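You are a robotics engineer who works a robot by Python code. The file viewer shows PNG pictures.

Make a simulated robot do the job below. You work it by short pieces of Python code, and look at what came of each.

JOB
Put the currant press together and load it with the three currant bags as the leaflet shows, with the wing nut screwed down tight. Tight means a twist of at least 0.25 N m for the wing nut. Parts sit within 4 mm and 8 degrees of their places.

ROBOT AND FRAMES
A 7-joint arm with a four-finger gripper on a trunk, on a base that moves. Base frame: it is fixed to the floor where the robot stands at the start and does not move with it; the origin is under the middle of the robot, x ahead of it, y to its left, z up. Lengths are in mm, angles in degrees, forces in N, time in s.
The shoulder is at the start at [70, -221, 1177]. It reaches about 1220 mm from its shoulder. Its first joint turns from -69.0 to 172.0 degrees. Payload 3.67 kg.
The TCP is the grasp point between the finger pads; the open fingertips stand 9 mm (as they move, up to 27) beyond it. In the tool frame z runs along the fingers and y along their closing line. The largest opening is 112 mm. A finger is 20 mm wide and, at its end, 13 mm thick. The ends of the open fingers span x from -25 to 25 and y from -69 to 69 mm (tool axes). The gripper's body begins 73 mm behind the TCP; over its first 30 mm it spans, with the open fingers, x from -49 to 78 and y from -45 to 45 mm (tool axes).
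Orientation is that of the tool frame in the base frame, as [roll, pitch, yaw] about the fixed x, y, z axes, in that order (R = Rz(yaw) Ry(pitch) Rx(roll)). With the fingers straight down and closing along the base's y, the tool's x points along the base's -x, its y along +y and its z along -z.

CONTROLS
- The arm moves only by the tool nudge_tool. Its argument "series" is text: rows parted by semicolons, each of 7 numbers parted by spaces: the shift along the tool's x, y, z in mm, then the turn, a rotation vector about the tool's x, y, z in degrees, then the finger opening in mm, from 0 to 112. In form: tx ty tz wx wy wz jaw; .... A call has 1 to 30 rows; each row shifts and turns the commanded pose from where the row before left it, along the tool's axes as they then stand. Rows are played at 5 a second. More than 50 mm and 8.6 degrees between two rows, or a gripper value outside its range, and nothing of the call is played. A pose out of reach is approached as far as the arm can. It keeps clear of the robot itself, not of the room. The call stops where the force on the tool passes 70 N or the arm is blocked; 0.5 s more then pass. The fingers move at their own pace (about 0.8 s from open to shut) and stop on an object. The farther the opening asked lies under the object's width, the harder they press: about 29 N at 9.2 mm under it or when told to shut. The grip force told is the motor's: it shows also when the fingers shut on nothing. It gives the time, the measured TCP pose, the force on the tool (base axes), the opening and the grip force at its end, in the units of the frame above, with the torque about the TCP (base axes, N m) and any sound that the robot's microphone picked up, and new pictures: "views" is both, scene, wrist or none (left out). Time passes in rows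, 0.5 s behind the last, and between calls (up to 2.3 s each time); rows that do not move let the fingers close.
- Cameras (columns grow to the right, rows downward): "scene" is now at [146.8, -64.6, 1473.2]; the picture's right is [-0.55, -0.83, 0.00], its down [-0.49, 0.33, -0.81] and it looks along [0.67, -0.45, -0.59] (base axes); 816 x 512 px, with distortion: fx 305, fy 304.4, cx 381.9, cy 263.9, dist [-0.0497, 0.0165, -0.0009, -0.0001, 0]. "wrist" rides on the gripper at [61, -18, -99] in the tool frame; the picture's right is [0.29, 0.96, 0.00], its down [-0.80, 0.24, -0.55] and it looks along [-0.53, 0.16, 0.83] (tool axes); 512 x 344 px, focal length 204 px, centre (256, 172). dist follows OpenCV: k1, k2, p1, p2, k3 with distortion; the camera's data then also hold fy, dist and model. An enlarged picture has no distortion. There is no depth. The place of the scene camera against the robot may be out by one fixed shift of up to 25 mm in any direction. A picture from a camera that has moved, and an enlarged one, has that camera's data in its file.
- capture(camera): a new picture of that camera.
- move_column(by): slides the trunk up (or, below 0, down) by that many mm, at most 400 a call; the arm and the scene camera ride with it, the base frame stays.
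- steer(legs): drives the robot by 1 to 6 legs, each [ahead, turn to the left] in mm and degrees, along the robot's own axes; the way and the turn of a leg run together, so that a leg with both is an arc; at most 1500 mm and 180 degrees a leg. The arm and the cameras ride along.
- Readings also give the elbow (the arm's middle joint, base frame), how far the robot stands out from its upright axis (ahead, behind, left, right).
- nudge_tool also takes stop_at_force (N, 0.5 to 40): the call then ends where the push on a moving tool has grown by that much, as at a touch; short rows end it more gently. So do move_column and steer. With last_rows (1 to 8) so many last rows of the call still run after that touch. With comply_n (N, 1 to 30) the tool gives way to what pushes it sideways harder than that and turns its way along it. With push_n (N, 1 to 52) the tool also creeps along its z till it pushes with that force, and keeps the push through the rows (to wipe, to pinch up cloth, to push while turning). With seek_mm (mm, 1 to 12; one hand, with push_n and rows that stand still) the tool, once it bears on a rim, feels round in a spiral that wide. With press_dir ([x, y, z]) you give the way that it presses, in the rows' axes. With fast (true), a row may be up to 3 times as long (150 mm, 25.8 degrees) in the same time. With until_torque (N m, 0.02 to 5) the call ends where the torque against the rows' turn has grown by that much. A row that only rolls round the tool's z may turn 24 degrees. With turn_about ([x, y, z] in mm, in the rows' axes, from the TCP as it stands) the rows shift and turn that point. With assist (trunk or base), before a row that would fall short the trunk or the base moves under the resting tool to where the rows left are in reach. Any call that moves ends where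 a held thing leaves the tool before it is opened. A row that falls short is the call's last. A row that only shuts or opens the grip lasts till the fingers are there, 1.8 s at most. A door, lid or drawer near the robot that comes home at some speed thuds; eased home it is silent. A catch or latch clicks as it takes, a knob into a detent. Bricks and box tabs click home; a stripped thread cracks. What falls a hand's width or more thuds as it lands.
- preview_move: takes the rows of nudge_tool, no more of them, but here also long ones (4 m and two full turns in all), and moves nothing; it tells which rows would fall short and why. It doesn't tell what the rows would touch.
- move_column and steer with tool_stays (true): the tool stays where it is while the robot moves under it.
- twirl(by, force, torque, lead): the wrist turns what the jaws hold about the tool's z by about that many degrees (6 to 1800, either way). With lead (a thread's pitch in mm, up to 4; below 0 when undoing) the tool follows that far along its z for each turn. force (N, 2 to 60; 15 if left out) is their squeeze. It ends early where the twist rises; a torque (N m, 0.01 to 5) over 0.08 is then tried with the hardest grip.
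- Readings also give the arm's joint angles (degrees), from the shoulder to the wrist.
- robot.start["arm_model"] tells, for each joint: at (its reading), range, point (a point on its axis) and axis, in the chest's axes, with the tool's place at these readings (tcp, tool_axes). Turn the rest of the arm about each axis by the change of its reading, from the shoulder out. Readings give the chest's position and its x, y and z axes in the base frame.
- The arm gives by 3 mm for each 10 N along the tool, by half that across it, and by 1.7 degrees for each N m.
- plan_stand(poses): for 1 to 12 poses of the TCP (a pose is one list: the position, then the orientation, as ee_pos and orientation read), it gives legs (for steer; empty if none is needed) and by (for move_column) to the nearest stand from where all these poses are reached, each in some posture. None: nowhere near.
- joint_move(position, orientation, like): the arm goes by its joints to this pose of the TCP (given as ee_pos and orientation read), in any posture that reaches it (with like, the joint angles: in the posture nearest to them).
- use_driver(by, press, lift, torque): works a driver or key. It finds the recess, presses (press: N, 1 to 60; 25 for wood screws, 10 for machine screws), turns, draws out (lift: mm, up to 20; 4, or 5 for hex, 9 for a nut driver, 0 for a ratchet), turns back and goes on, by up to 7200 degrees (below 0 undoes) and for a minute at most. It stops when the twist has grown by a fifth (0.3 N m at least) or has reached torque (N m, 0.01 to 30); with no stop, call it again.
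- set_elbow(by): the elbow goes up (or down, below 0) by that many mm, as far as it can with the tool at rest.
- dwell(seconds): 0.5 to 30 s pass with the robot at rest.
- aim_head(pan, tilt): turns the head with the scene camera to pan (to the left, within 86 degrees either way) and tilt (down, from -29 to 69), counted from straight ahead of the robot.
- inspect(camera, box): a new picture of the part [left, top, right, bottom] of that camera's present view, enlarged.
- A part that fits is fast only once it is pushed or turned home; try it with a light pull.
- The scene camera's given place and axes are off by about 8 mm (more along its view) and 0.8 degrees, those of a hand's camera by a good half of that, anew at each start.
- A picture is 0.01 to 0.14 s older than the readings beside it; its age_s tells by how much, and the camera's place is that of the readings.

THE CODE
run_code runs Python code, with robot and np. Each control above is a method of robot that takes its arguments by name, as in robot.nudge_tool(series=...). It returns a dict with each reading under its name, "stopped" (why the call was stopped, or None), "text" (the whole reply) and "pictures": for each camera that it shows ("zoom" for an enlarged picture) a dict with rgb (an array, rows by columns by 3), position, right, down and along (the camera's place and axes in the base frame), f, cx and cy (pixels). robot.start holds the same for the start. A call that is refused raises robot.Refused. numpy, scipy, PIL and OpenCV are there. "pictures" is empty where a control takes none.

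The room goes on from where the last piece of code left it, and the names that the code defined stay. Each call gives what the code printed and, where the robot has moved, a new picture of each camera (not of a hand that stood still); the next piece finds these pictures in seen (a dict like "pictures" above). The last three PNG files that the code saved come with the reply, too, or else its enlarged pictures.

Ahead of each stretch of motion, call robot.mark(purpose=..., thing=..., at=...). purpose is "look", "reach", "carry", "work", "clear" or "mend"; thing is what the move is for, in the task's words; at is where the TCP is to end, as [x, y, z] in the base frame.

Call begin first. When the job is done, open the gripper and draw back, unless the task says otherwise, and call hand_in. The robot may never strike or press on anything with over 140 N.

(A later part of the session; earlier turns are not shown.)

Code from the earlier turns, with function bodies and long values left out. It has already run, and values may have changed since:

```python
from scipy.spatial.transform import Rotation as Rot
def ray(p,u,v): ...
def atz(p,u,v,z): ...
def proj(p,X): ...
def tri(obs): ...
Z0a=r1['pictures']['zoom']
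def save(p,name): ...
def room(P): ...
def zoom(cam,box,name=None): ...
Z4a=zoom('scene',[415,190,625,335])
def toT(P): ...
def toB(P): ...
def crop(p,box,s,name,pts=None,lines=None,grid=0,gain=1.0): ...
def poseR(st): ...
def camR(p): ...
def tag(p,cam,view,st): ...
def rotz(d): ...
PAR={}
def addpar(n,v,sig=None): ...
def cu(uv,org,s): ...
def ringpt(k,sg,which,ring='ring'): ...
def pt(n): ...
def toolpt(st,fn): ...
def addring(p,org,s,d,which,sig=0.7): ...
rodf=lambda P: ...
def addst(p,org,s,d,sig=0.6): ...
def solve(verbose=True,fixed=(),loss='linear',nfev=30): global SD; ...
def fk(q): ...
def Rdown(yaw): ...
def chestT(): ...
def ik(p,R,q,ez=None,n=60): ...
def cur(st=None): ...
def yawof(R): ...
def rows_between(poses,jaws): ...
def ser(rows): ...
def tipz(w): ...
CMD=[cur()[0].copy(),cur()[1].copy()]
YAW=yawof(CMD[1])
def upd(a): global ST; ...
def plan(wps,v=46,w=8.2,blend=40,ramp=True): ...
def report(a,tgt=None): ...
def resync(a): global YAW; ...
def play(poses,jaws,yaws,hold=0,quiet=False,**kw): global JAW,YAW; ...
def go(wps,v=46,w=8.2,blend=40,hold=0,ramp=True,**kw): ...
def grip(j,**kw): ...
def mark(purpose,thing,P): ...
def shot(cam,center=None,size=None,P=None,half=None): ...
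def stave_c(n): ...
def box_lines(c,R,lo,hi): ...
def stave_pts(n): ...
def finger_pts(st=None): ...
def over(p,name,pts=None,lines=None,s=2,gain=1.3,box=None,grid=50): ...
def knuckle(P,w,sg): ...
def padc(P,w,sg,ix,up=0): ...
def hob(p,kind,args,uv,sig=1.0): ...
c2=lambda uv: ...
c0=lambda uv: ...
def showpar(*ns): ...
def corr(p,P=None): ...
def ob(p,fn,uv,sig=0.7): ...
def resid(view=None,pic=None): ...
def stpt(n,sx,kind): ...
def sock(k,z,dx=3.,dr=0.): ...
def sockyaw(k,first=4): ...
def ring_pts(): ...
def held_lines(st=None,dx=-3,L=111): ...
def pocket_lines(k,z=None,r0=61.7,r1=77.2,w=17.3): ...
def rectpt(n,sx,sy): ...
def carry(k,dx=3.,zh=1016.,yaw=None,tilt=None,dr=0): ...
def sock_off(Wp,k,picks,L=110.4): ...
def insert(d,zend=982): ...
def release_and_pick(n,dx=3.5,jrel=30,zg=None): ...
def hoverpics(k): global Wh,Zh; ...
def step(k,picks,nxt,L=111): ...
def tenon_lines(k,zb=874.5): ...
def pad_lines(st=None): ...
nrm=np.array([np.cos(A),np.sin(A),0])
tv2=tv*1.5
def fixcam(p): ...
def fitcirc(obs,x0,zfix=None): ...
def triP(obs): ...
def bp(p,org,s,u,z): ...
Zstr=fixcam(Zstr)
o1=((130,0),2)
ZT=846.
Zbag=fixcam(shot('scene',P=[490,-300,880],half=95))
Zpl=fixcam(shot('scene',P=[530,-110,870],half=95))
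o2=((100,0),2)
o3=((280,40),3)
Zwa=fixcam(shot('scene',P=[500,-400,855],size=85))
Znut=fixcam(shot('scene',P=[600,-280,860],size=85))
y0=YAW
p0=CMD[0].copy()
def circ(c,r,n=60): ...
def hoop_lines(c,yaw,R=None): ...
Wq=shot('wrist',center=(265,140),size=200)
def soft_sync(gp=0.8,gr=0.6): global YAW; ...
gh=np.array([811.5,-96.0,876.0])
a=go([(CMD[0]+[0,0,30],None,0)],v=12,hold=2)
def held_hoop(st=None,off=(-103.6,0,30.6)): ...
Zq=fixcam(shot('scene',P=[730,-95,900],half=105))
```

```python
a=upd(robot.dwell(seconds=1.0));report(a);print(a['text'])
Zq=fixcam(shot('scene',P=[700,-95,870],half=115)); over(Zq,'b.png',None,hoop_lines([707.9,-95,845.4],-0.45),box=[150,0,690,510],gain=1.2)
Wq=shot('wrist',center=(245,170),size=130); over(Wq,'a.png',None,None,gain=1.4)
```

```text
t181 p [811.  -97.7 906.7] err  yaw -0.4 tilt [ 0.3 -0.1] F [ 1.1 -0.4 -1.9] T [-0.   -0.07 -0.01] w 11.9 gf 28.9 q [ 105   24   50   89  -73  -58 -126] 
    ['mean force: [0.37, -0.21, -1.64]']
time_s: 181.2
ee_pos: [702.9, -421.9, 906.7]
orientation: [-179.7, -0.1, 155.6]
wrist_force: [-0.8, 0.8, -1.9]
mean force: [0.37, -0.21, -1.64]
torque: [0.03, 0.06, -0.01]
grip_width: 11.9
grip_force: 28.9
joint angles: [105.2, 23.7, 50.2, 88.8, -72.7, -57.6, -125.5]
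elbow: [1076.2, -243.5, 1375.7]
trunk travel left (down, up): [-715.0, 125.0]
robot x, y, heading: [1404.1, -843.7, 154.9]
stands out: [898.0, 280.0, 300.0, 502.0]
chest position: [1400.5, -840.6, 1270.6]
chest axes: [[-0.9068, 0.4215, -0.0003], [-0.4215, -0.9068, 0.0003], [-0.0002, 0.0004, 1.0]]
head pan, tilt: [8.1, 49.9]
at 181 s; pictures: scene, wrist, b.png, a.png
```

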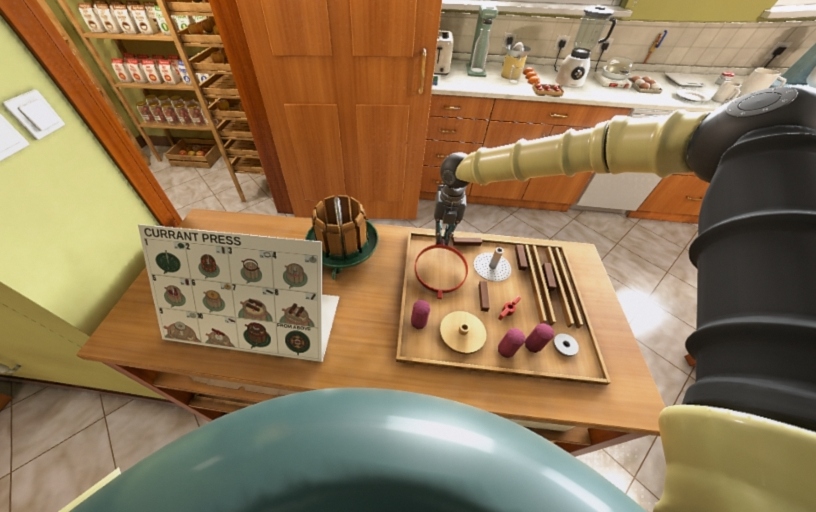

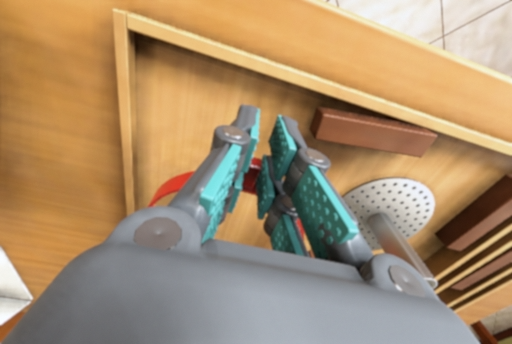

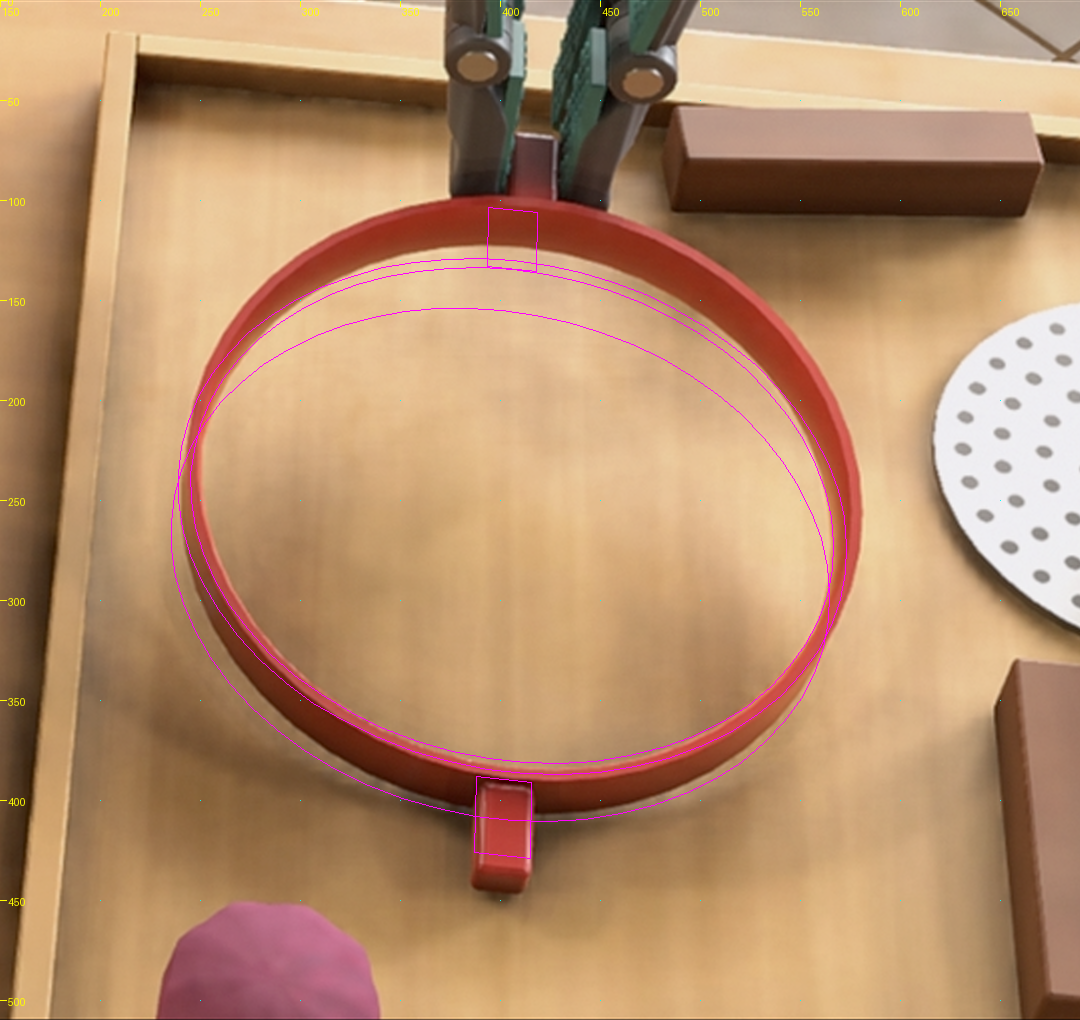

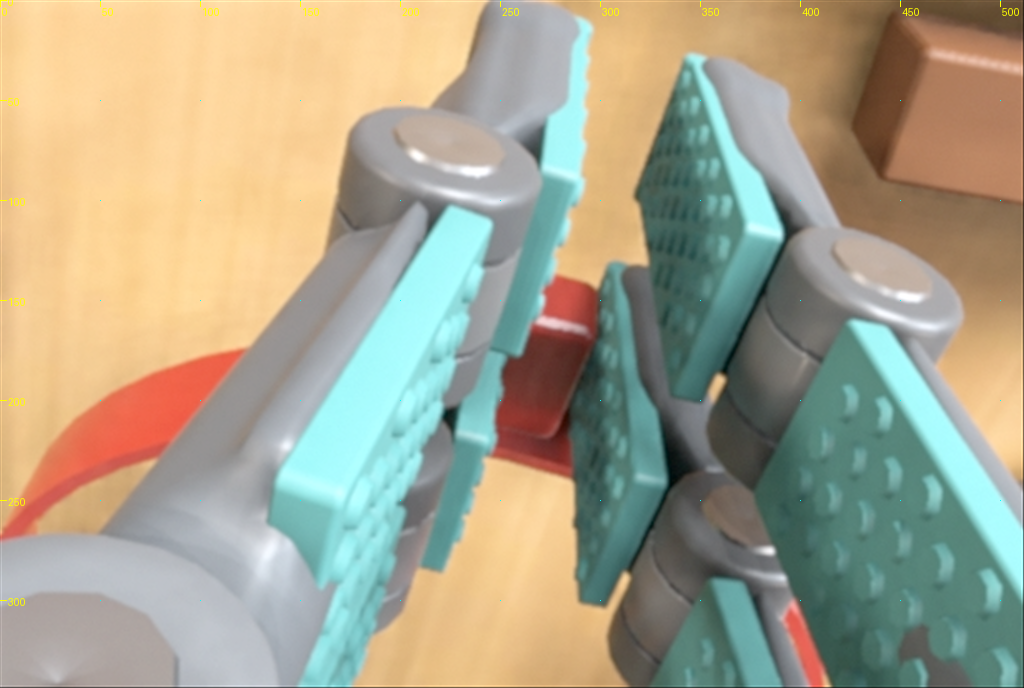

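```python
print('block corner',bp(Zstr,*o1,(338,836),ZT+18),bp(Zstr,*o1,(440,846),ZT+18))
mark('mend','hoop',[708,-168,878])
a=go([(CMD[0]-[0,0,29.5],None,0)],v=10)
a=grip(28,quiet=True)
p0=CMD[0].copy()
a=go([([p0[0],p0[1],915],None,28),([708,-168,915],None,28),([708,-168,902],None,28)],v=30,blend=15)
Zq=fixcam(shot('scene',P=[700,-110,870],half=105)); over(Zq,'b.png',None,hoop_lines([707.9,-95,845.4],-0.45)+pad_lines(),box=[150,0,690,510],gain=1.2)
Wq=shot('wrist',center=(230,130),size=230); over(Wq,'a.png',None,hoop_lines([707.9,-95,845.4],-0.45)+pad_lines(),gain=1.2)
```

```text
block corner [ 678.76 -207.78  864.  ] [ 678.89 -226.35  864.  ]
t182 p [811.2 -97.8 876.3] err [-0.3 -1.8 -0.2] yaw -0.3 tilt [0.2 0.3] F [ 0.3  0.9 -1. ] T [ 0.    0.09 -0.04] w 11.9 gf 28.6 q [ 103   23   50   88  -73  -56 -126] 
    ["joints allow a turn about the tool's z of: [360.0, -50.0]"]
t185 p [ 709.1 -167.7  898.2] err [ 1.1  0.3 -3.8] yaw -0.3 tilt [ 0.4 -0.4] F [-1.  -0.1  0.2] T [-0.02  0.01  0.  ] w 27.6 gf 0.1 q [ 111   34   44  107  -81  -53 -118] 
    ["joints allow a turn about the tool's z of: [360.0, -50.0]"]
at 185 s; pictures: scene, wrist, b.png, a.png
```

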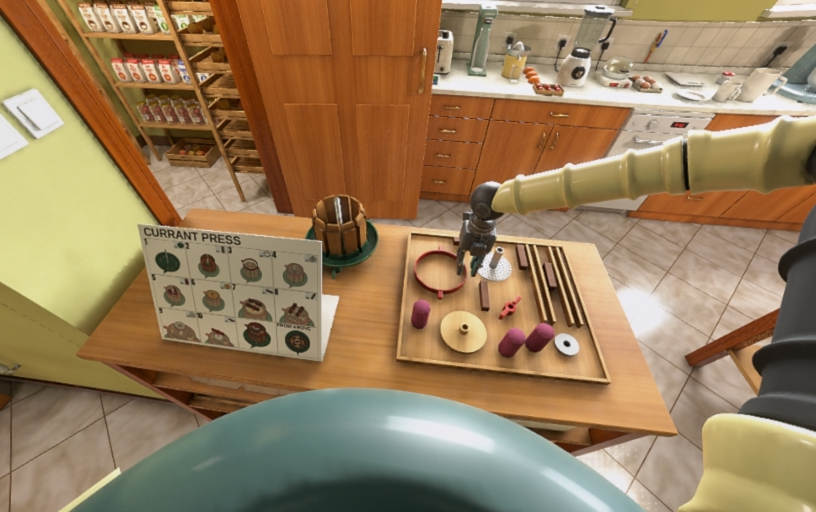

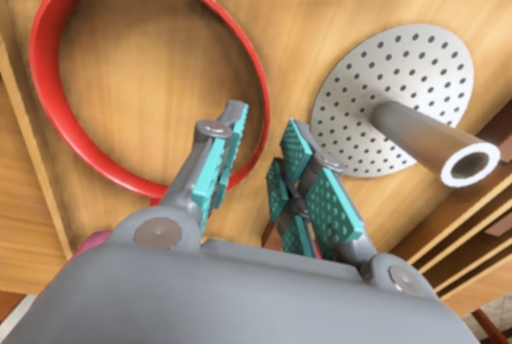

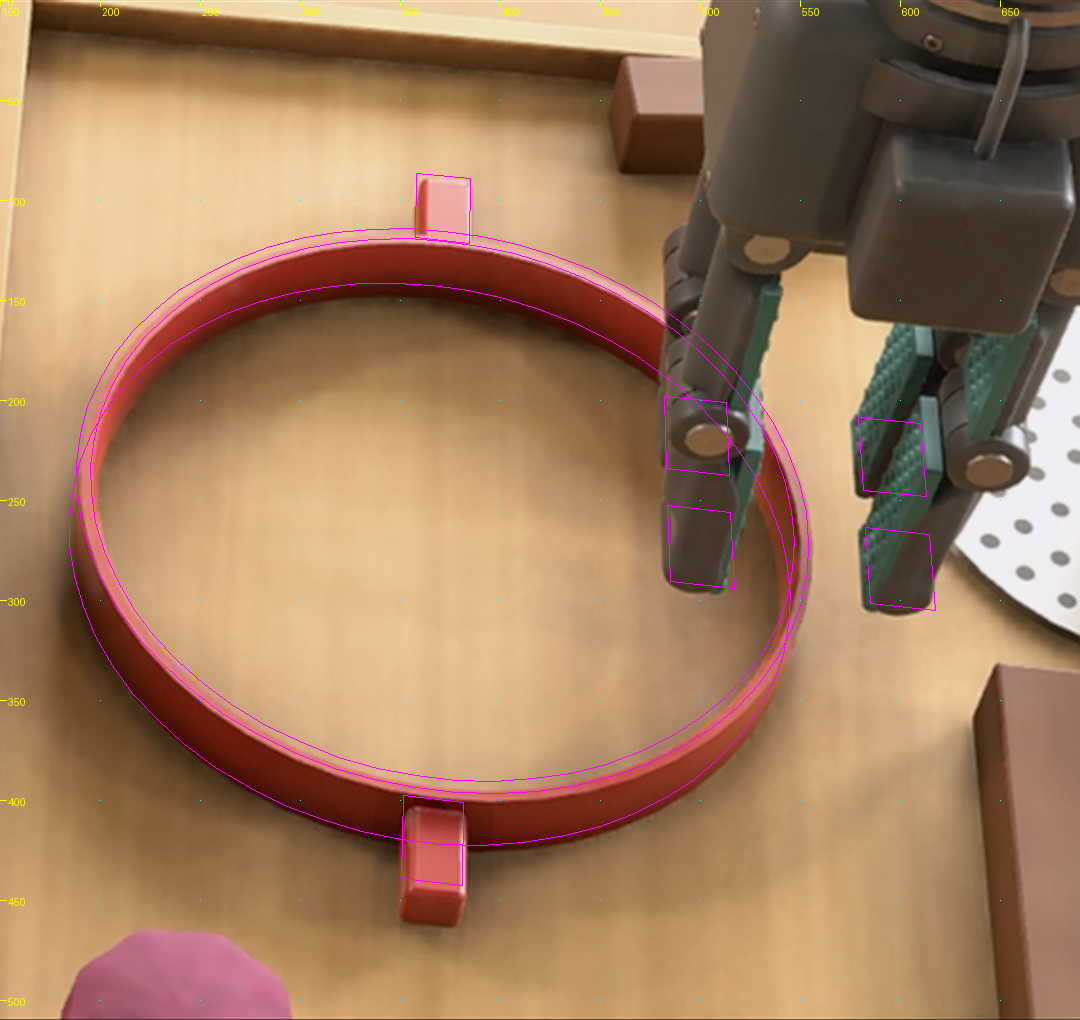

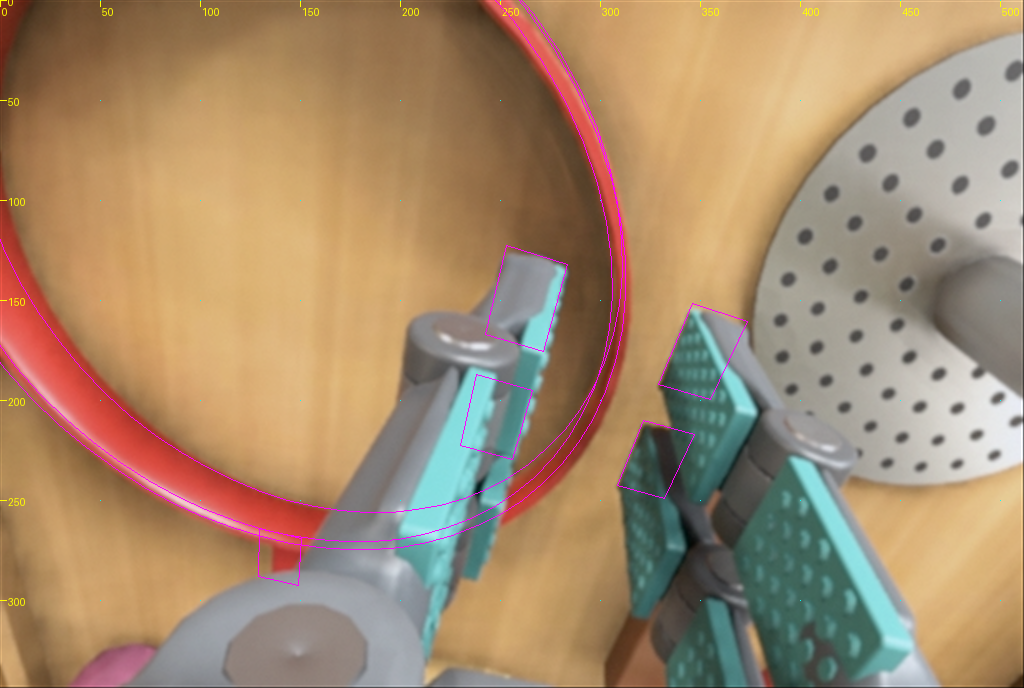

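```python
soft_sync(0.6,0.5)
gh=np.array([706,-168.5,876.0])
a=go([(gh+[0,0,15],359.55,26),(gh,359.55,22)],v=5,blend=3,ramp=False,stop_at_force=6)
a=grip(0)
mark('carry','hoop',[699,209.5,1023])
a=go([(CMD[0]+[0,0,35],None,0)],v=12,hold=2)
HOFF=np.array([0,-72.7,30.6])
Zq=fixcam(shot('scene',P=[705,-110,895],half=105)); over(Zq,'b.png',None,held_hoop(off=HOFF)+pad_lines(),box=[150,0,690,510],gain=1.2)
Wq=shot('wrist',center=(200,130),size=260); over(Wq,'a.png',None,held_hoop(off=HOFF),gain=1.2)
```

```text
t187 p [ 704.5 -168.9  878.2] err [-1.5 -0.4  2.2] yaw -0.3 tilt [0.  0.2] F [-0.4  0.2  0. ] T [ 0.02 -0.   -0.03] w 21.7 gf 0.1 q [ 109   33   44  106  -82  -52 -117] 
    ["joints allow a turn about the tool's z of: [360.0, -50.0]"]
t187 p [ 704.6 -169.2  878.1] err [-1.4 -0.7  2.1] yaw -0.3 tilt [0.1 0.2] F [-0.4  0.4  2.5] T [-0.    0.3   0.06] w 6.8 gf 29.1 q [ 109   33   44  106  -82  -52 -118] 
    ['mean force: [-0.14, -0.56, 0.05]', "joints allow a turn about the tool's z of: [360.0, -50.0]"]
t189 p [ 705.9 -168.9  913.8] err [-0.1 -0.4  2.8] yaw -0.3 tilt [-0.3  0.2] F [-0.   1.  -2.5] T [-0.2   0.01 -0.01] w 6.8 gf 28.8 q [ 112   34   45  107  -80  -55 -118] 
    ['mean force: [0.22, 0.02, -2.72]', "joints allow a turn about the tool's z of: [360.0, -50.0]"]
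at 189 s; pictures: scene, wrist, b.png, a.png
```

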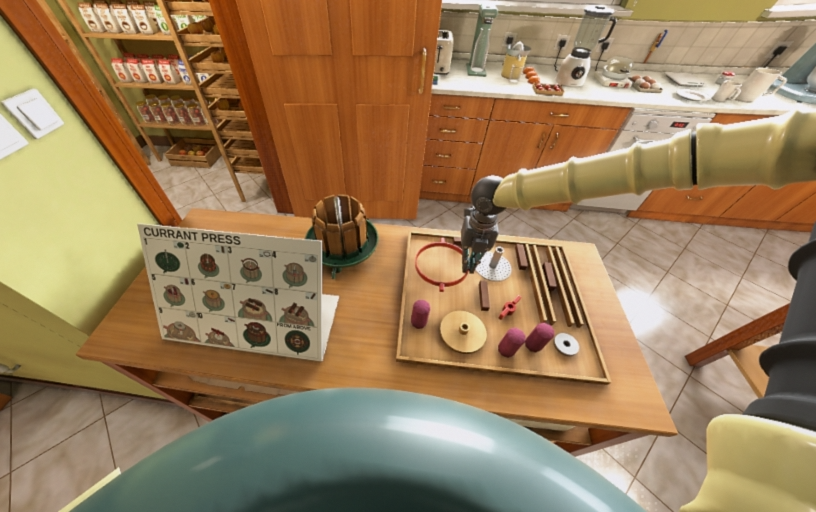

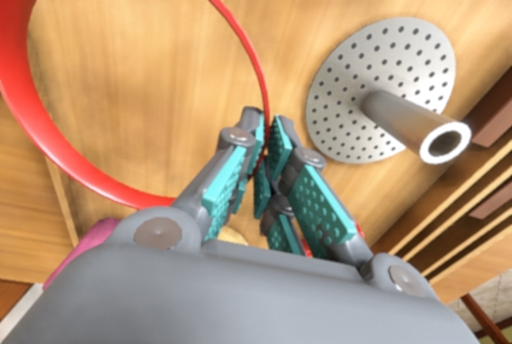

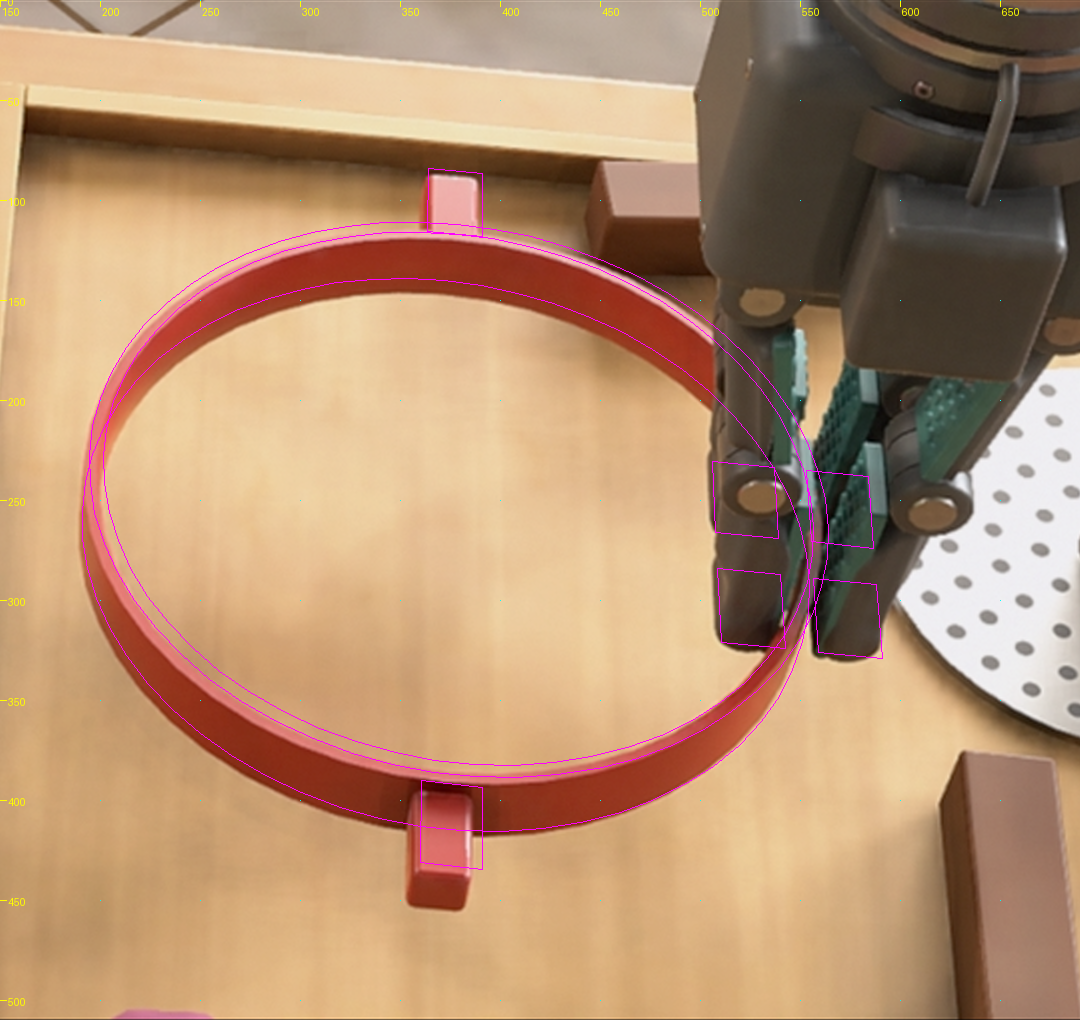

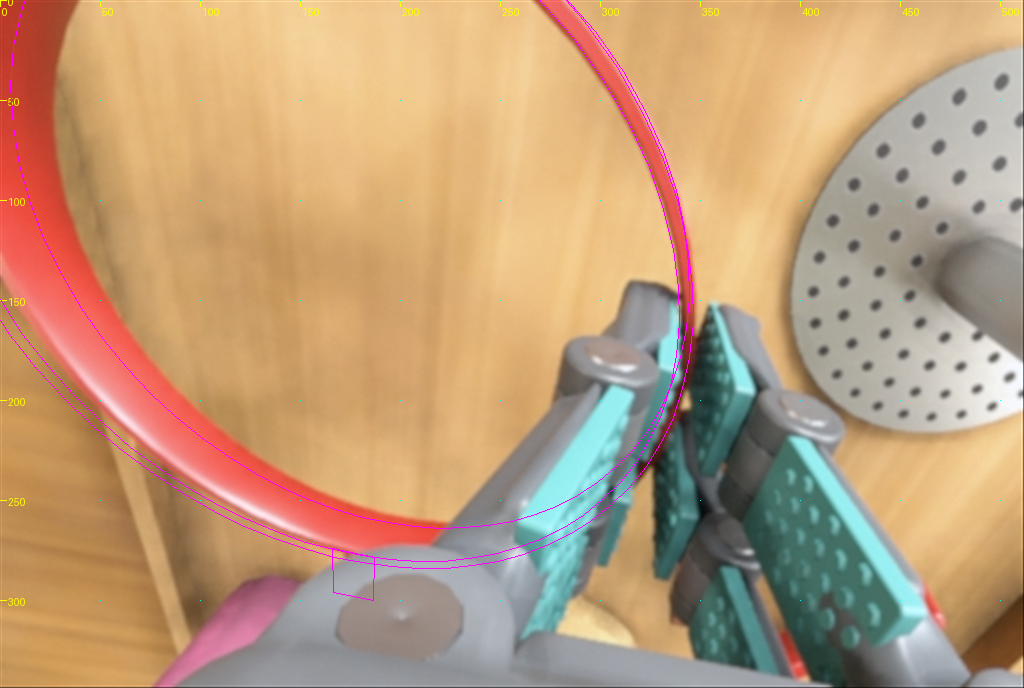

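```python
RC=PAR['ring'][:2].copy()
p0=CMD[0].copy(); t=np.array([RC[0]-73,RC[1]-0.3,1050.])
a=go([([p0[0],p0[1]+5,1000],357,0),([p0[0],p0[1]+80,1115],335,0),([t[0],t[1],1115],272,0),(t+[0,0,25],270.3,0),(t,270.3,0)],v=36,w=6.5,blend=[40,60,25,10])
Zq=fixcam(shot('scene',P=[772,210,1000],half=105)); over(Zq,'b.png',[rodf(PAR)],held_hoop(off=HOFF),box=[130,0,690,510],gain=1.2)
Wq=shot('wrist',center=(170,130),size=260); over(Wq,'a.png',[rodf(PAR)],held_hoop(off=HOFF)+sum([tenon_lines(k)[:4] for k in range(10)],[]),gain=1.2)
```

```text
t193 p [ 698.8  209.4 1049.3] err [-0.3  0.2 -0.7] yaw -89.8 tilt [0.3 0.3] F [ 0.3 -0.1 -2.2] T [-0.01  0.2   0.03] w 7.5 gf 28.8 q [123  -5  49  89 -47 -55 -24] 
    ["joints allow a turn about the tool's z of: [90.0, -160.0]"]
at 193 s; pictures: scene, wrist, b.png, a.png
```

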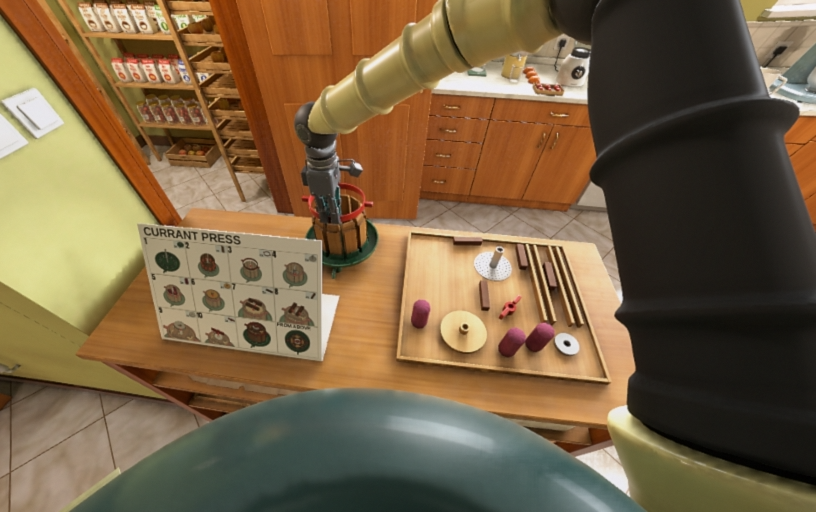

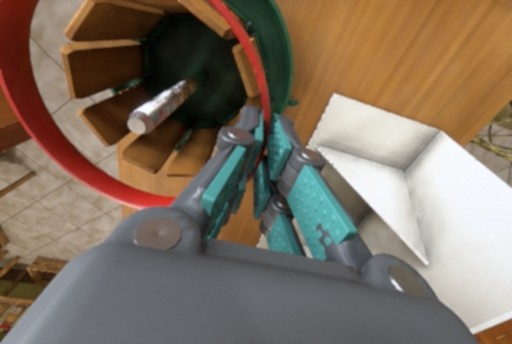

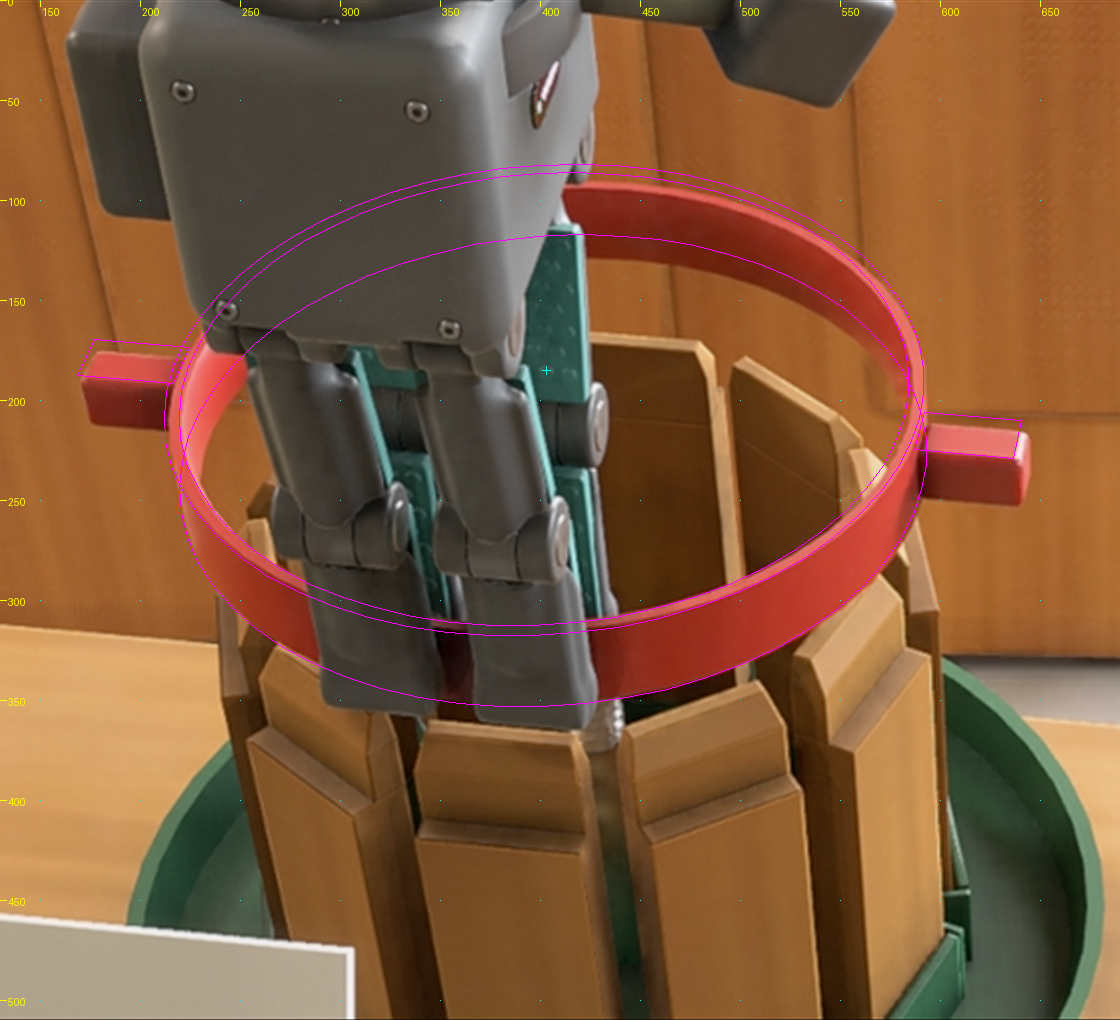

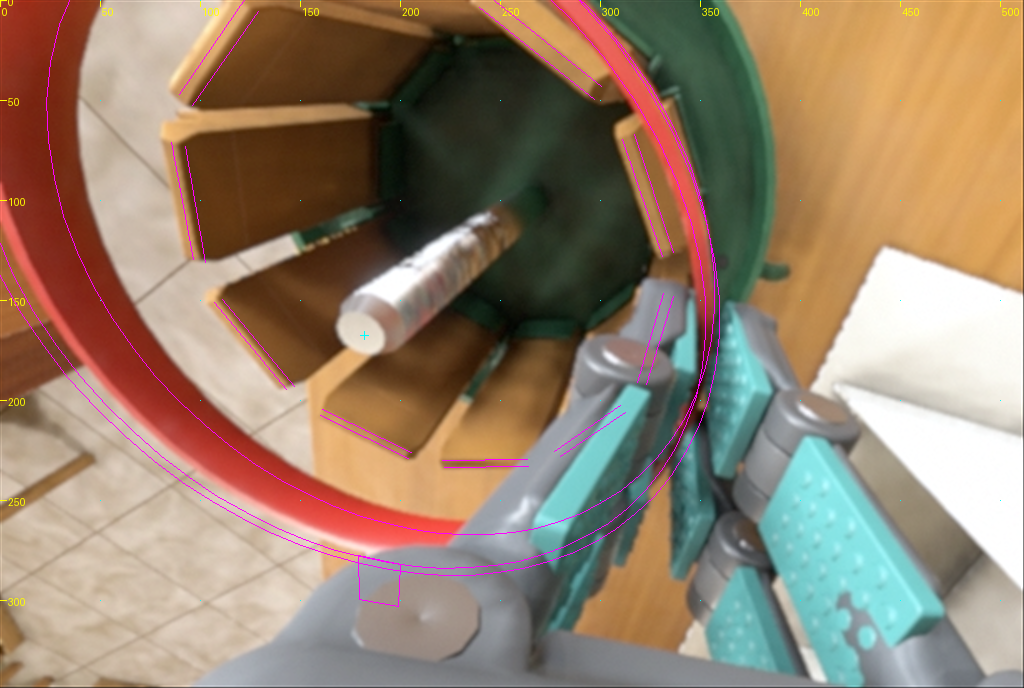

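```python
q=CMD[0]+[0.8,1.0,0]
a=go([([q[0],q[1],1044],None,0),([q[0],q[1],1025.5],None,0)],v=4,blend=2,ramp=False,stop_at_force=5)
Zq=fixcam(shot('scene',P=[772,210,990],half=105)); over(Zq,'b.png',[rodf(PAR)],hoop_lines([RC[0],RC[1],977],90.3),box=[130,0,690,510],gain=1.2)
Wq=shot('wrist',center=(170,130),size=260); over(Wq,'a.png',None,None,gain=1.2)
```

```text
t195 p [ 699.   209.1 1026.8] err [-0.9 -1.2  1.3] yaw -89.9 tilt [-0.2 -0.1] F [ 0.5  0.3 -1.7] T [0.01 0.17 0.05] w 7.5 gf 28.4 q [122  -6  48  89 -48 -53 -23] 
    ["joints allow a turn about the tool's z of: [90.0, -160.0]"]
at 195 s; pictures: scene, wrist, b.png, a.png
```

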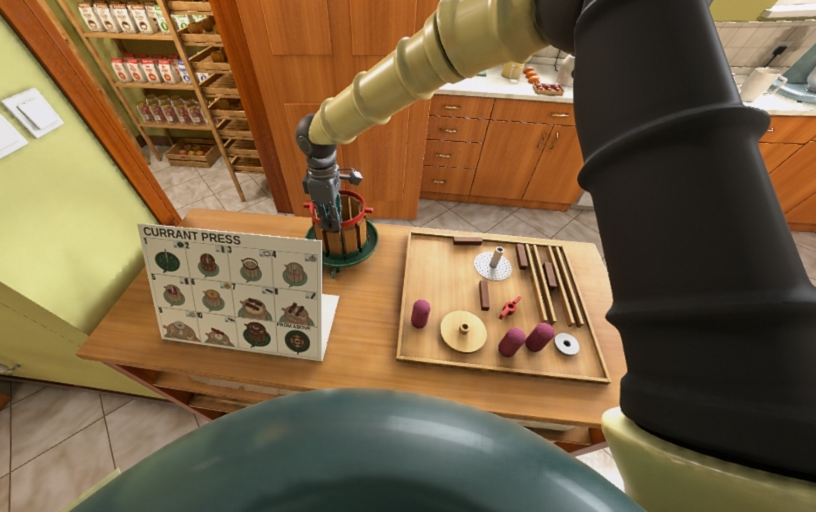

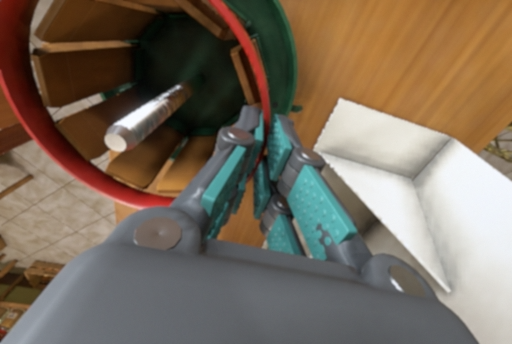

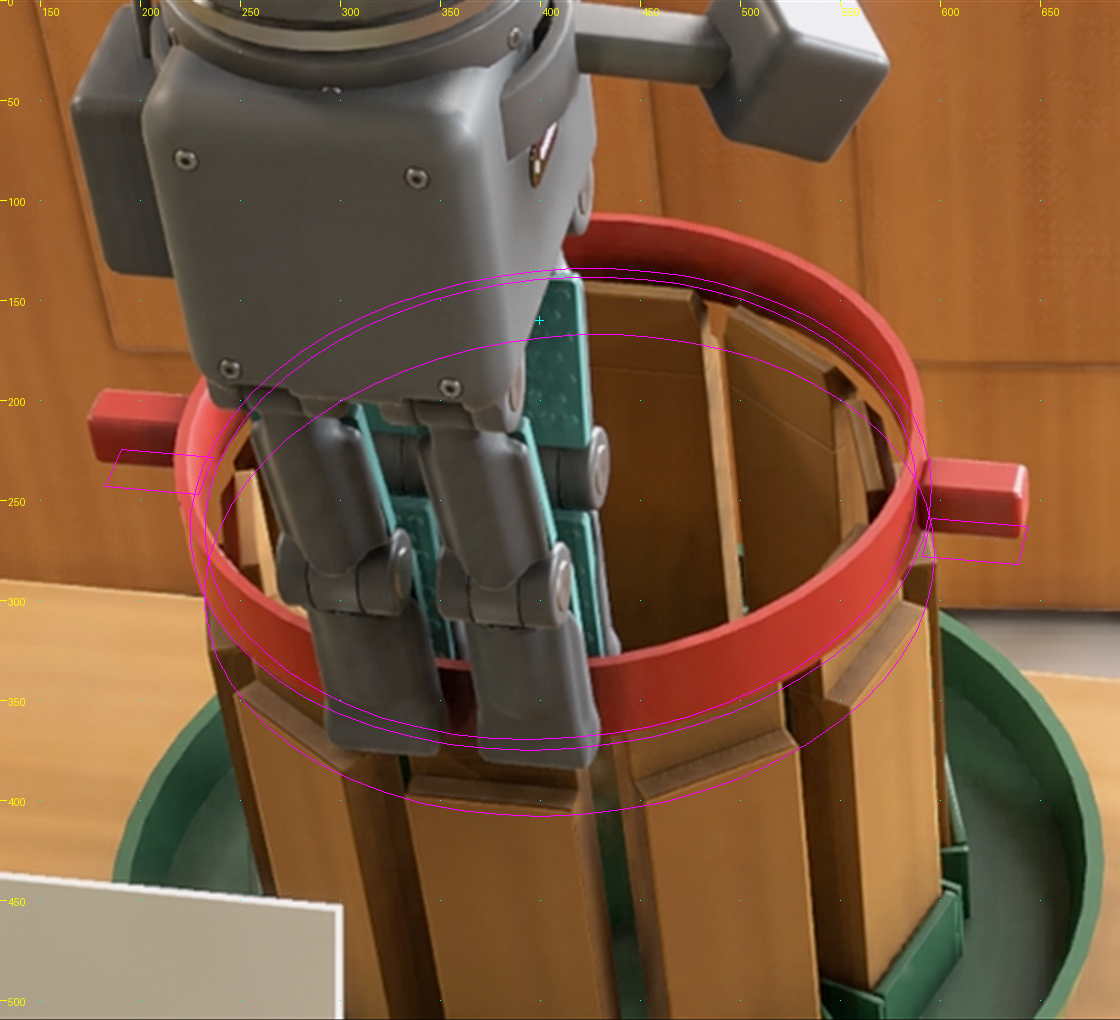

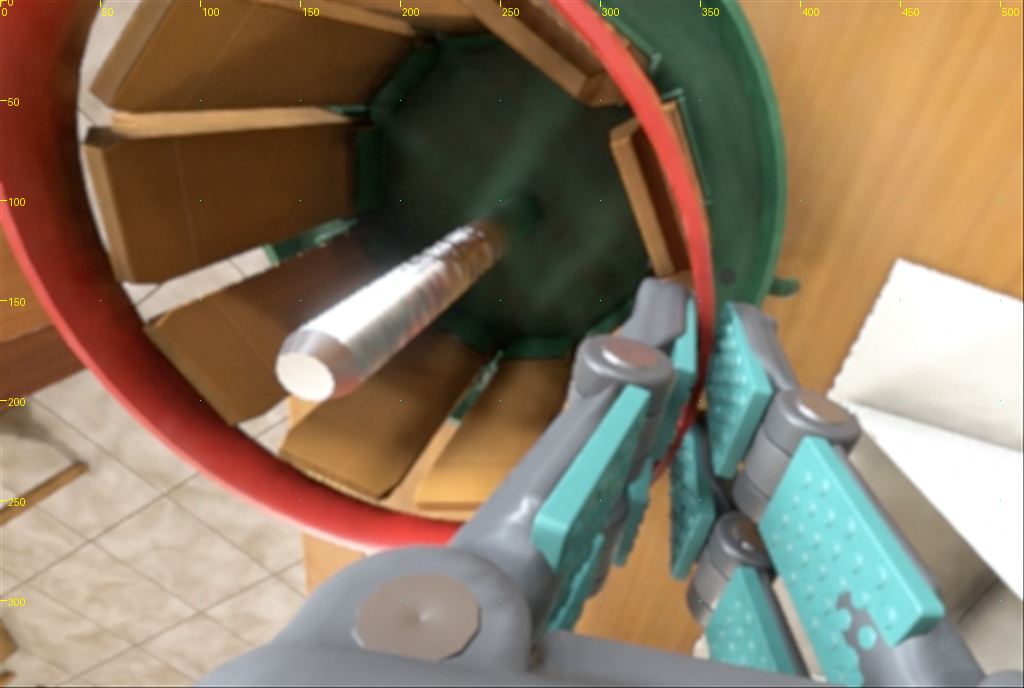

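```python
p0=CMD[0].copy()
mark('clear','hoop',[p0[0],p0[1],1085])
a=play([(p0-[0,0,1],CMD[1])]*3,[8,14,20],[YAW]*3,hold=1)
gs=np.array([752.1,-254.2,934.]); mark('reach','strainer',gs)
a=go([([p0[0],p0[1],1050],None,22),([p0[0],p0[1]-15,1090],None,30),([gs[0],gs[1]+10,1030],270,44),([gs[0],gs[1],1000],270,44),([gs[0],gs[1],962],270,44)],blend=[12,30,30,10])
Zq=fixcam(shot('scene',P=[772,210,970],half=105)); over(Zq,'b.png',[rodf(PAR)],hoop_lines([RC[0],RC[1],977],90.3),box=[130,0,690,510],gain=1.2)
def tube_lines(c): return [circ([c[0],c[1],c[2]+74],11.7),circ([c[0],c[1],c[2]+74],7.7),circ([c[0],c[1],c[2]+2.7],56)]
Wq=shot('wrist',center=(265,130),size=200); over(Wq,'a.png',None,tube_lines([752.1,-254.2,846])+pad_lines(),gain=1.2)
```

```text
t196 p [ 700.2  210.1 1027.2] err [ 0.3 -0.1  2.7] yaw -89.8 tilt [-0.   0.1] F [-1.2 -0.8  4.3] T [ 0.05 -0.06 -0.01] w 19.8 gf 0.0 q [122  -6  48  89 -48 -53 -23] 
    ['mean force: [0.31, 0.55, 3.48]', "joints allow a turn about the tool's z of: [90.0, -160.0]"]
t200 p [ 751.3 -258.3  963.1] err [-0.8 -4.1  1.1] yaw -89.8 tilt [-0.2  0.2] F [-0.6 -0.2 -0.5] T [ 0.02  0.01 -0.03] w 44.0 gf 0.1 q [123  32  30 102 -63 -49 -47] 
    ["joints allow a turn about the tool's z of: [300.0, -130.0]"]
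at 200 s; pictures: scene, wrist, b.png, a.png
```

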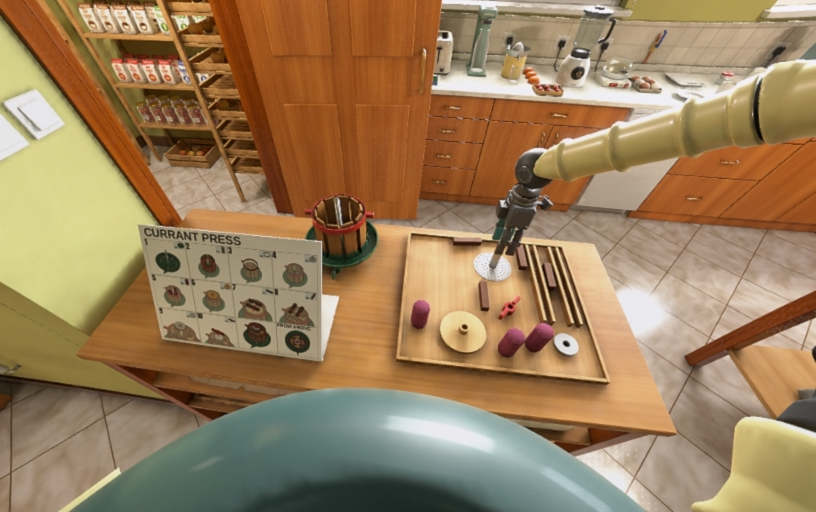

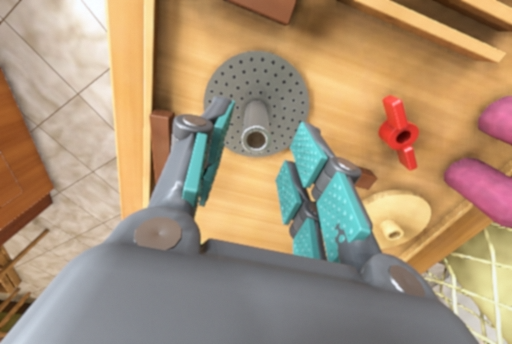

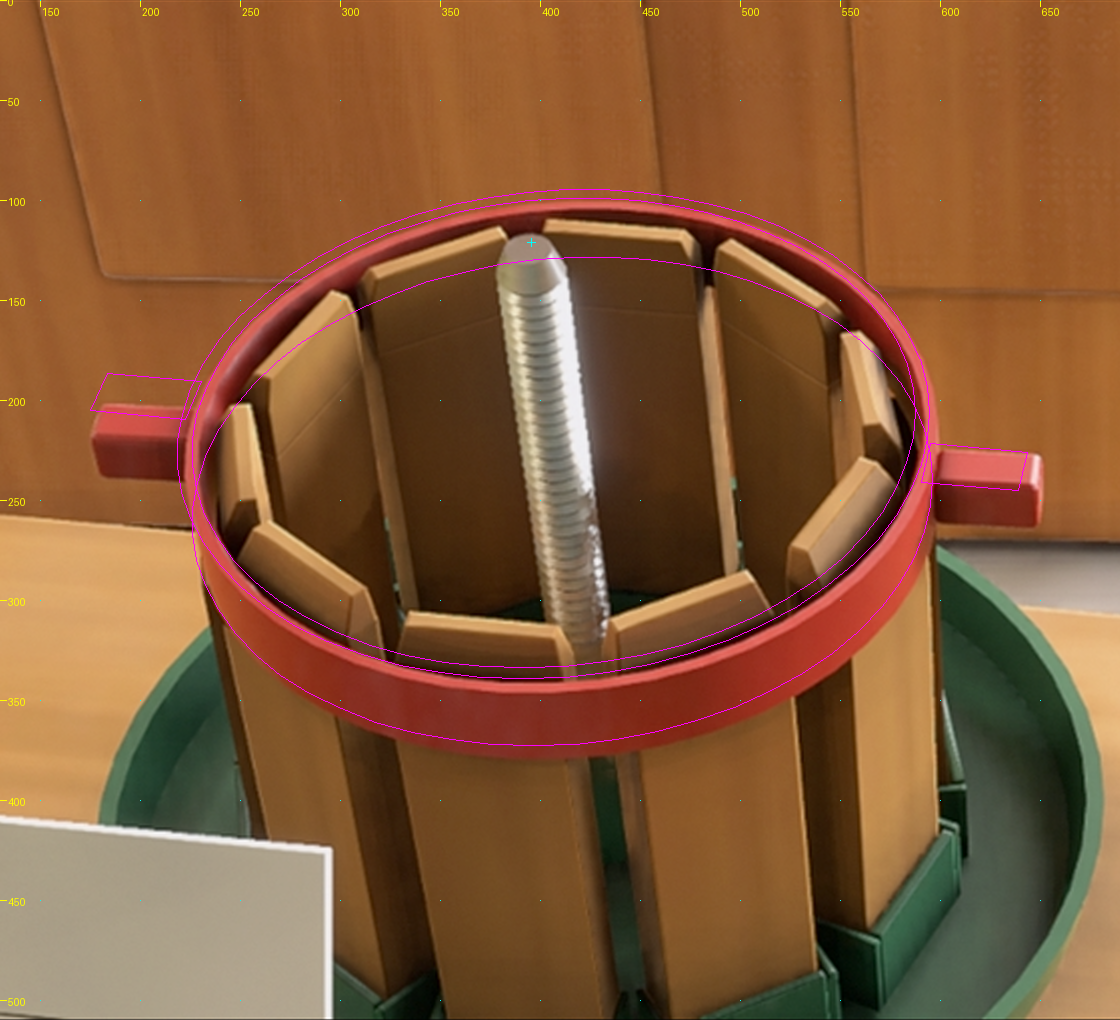

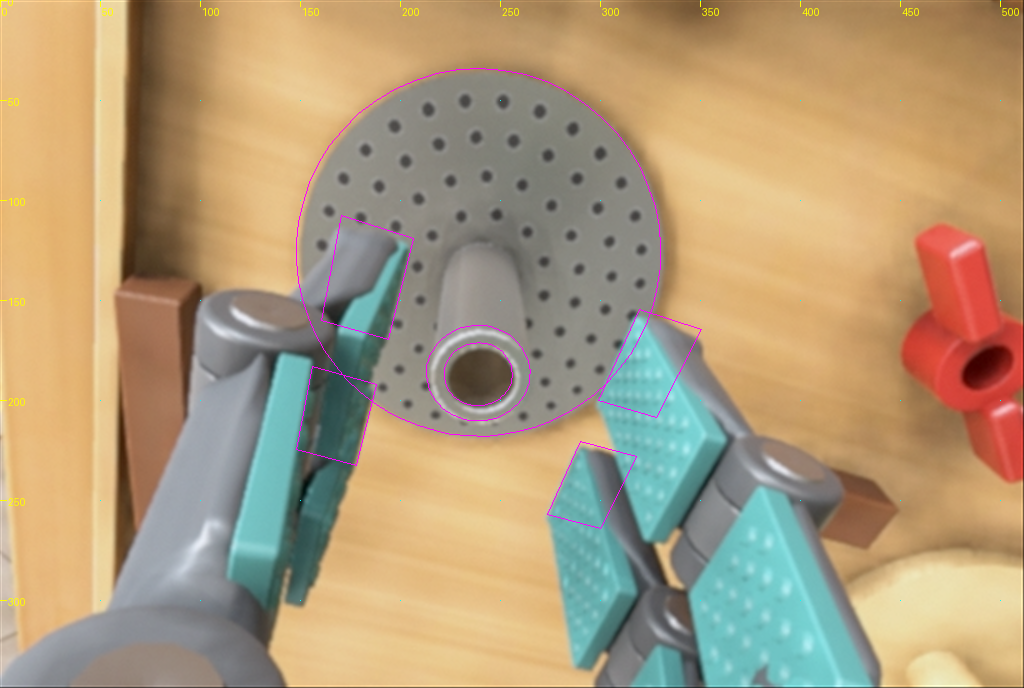

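```python
soft_sync(0.9,0.6)
gs=np.array([752.1,-254.2,934.])
a=go([(gs+[0,0,18],270,40),(gs,270,36)],v=10,blend=4,ramp=False)
a=grip(0); zg_s=cur()[0][2]
mark('carry','strainer',[RC[0],RC[1],972])
t=np.array([RC[0],RC[1],1040+88+8.])
a=go([(gs+[0,0,60],270,0),(gs+[0,100,200],270,0),(t+[0,0,30],270,0),(t,270,0)],v=40,blend=[30,60,18],hold=1)
def held_tube(off):
    p,R=cur(); return [L@(R@np.diag([1,-1,-1])).T+p+R@np.array(off) for L in tube_lines([0,0,0])]
Zq=fixcam(shot('scene',P=[772,210,1060],half=95)); over(Zq,'b.png',[rodf(PAR)],held_tube([0,0,88])+pad_lines(),box=[130,0,690,510],gain=1.2)
Wq=shot('wrist',center=(265,120),size=170); over(Wq,'a.png',[rodf(PAR)],held_tube([0,0,88])+sum([tenon_lines(k)[:4] for k in range(10)],[]),gain=1.2)
```

```text
t201 p [ 751.9 -251.8  933.9] err [-0.2  2.4 -0.1] yaw -90.3 tilt [-0.  -0.2] F [-0.  -0.7  0.3] T [0.03 0.03 0.04] w 36.1 gf 0.0 q [121  30  29 101 -64 -46 -46] 
    ["joints allow a turn about the tool's z of: [300.0, -130.0]"]
t202 p [ 752.  -252.7  933.1] err [-0.1  1.5 -0.9] yaw -90.3 tilt [-0.1 -0.3] F [-0.   0.1  0.2] T [ 0.08 -0.02 -0.03] w 19.0 gf 28.4 q [121  30  29 101 -64 -46 -45] 
    ['mean force: [-0.13, 0.16, 0.3]', "joints allow a turn about the tool's z of: [300.0, -130.0]"]
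t206 p [ 773.7  212.7 1138.8] err [1.6 3.1 2.8] yaw -90.3 tilt [-0.  -0.2] F [ 0.5 -0.3 -2.7] T [-0.01  0.01 -0.01] w 19.0 gf 29.1 q [124  -6  51  76 -42 -65 -32] 
    ["joints allow a turn about the tool's z of: [100.0, -150.0]"]
at 206 s; pictures: scene, wrist, b.png, a.png
```

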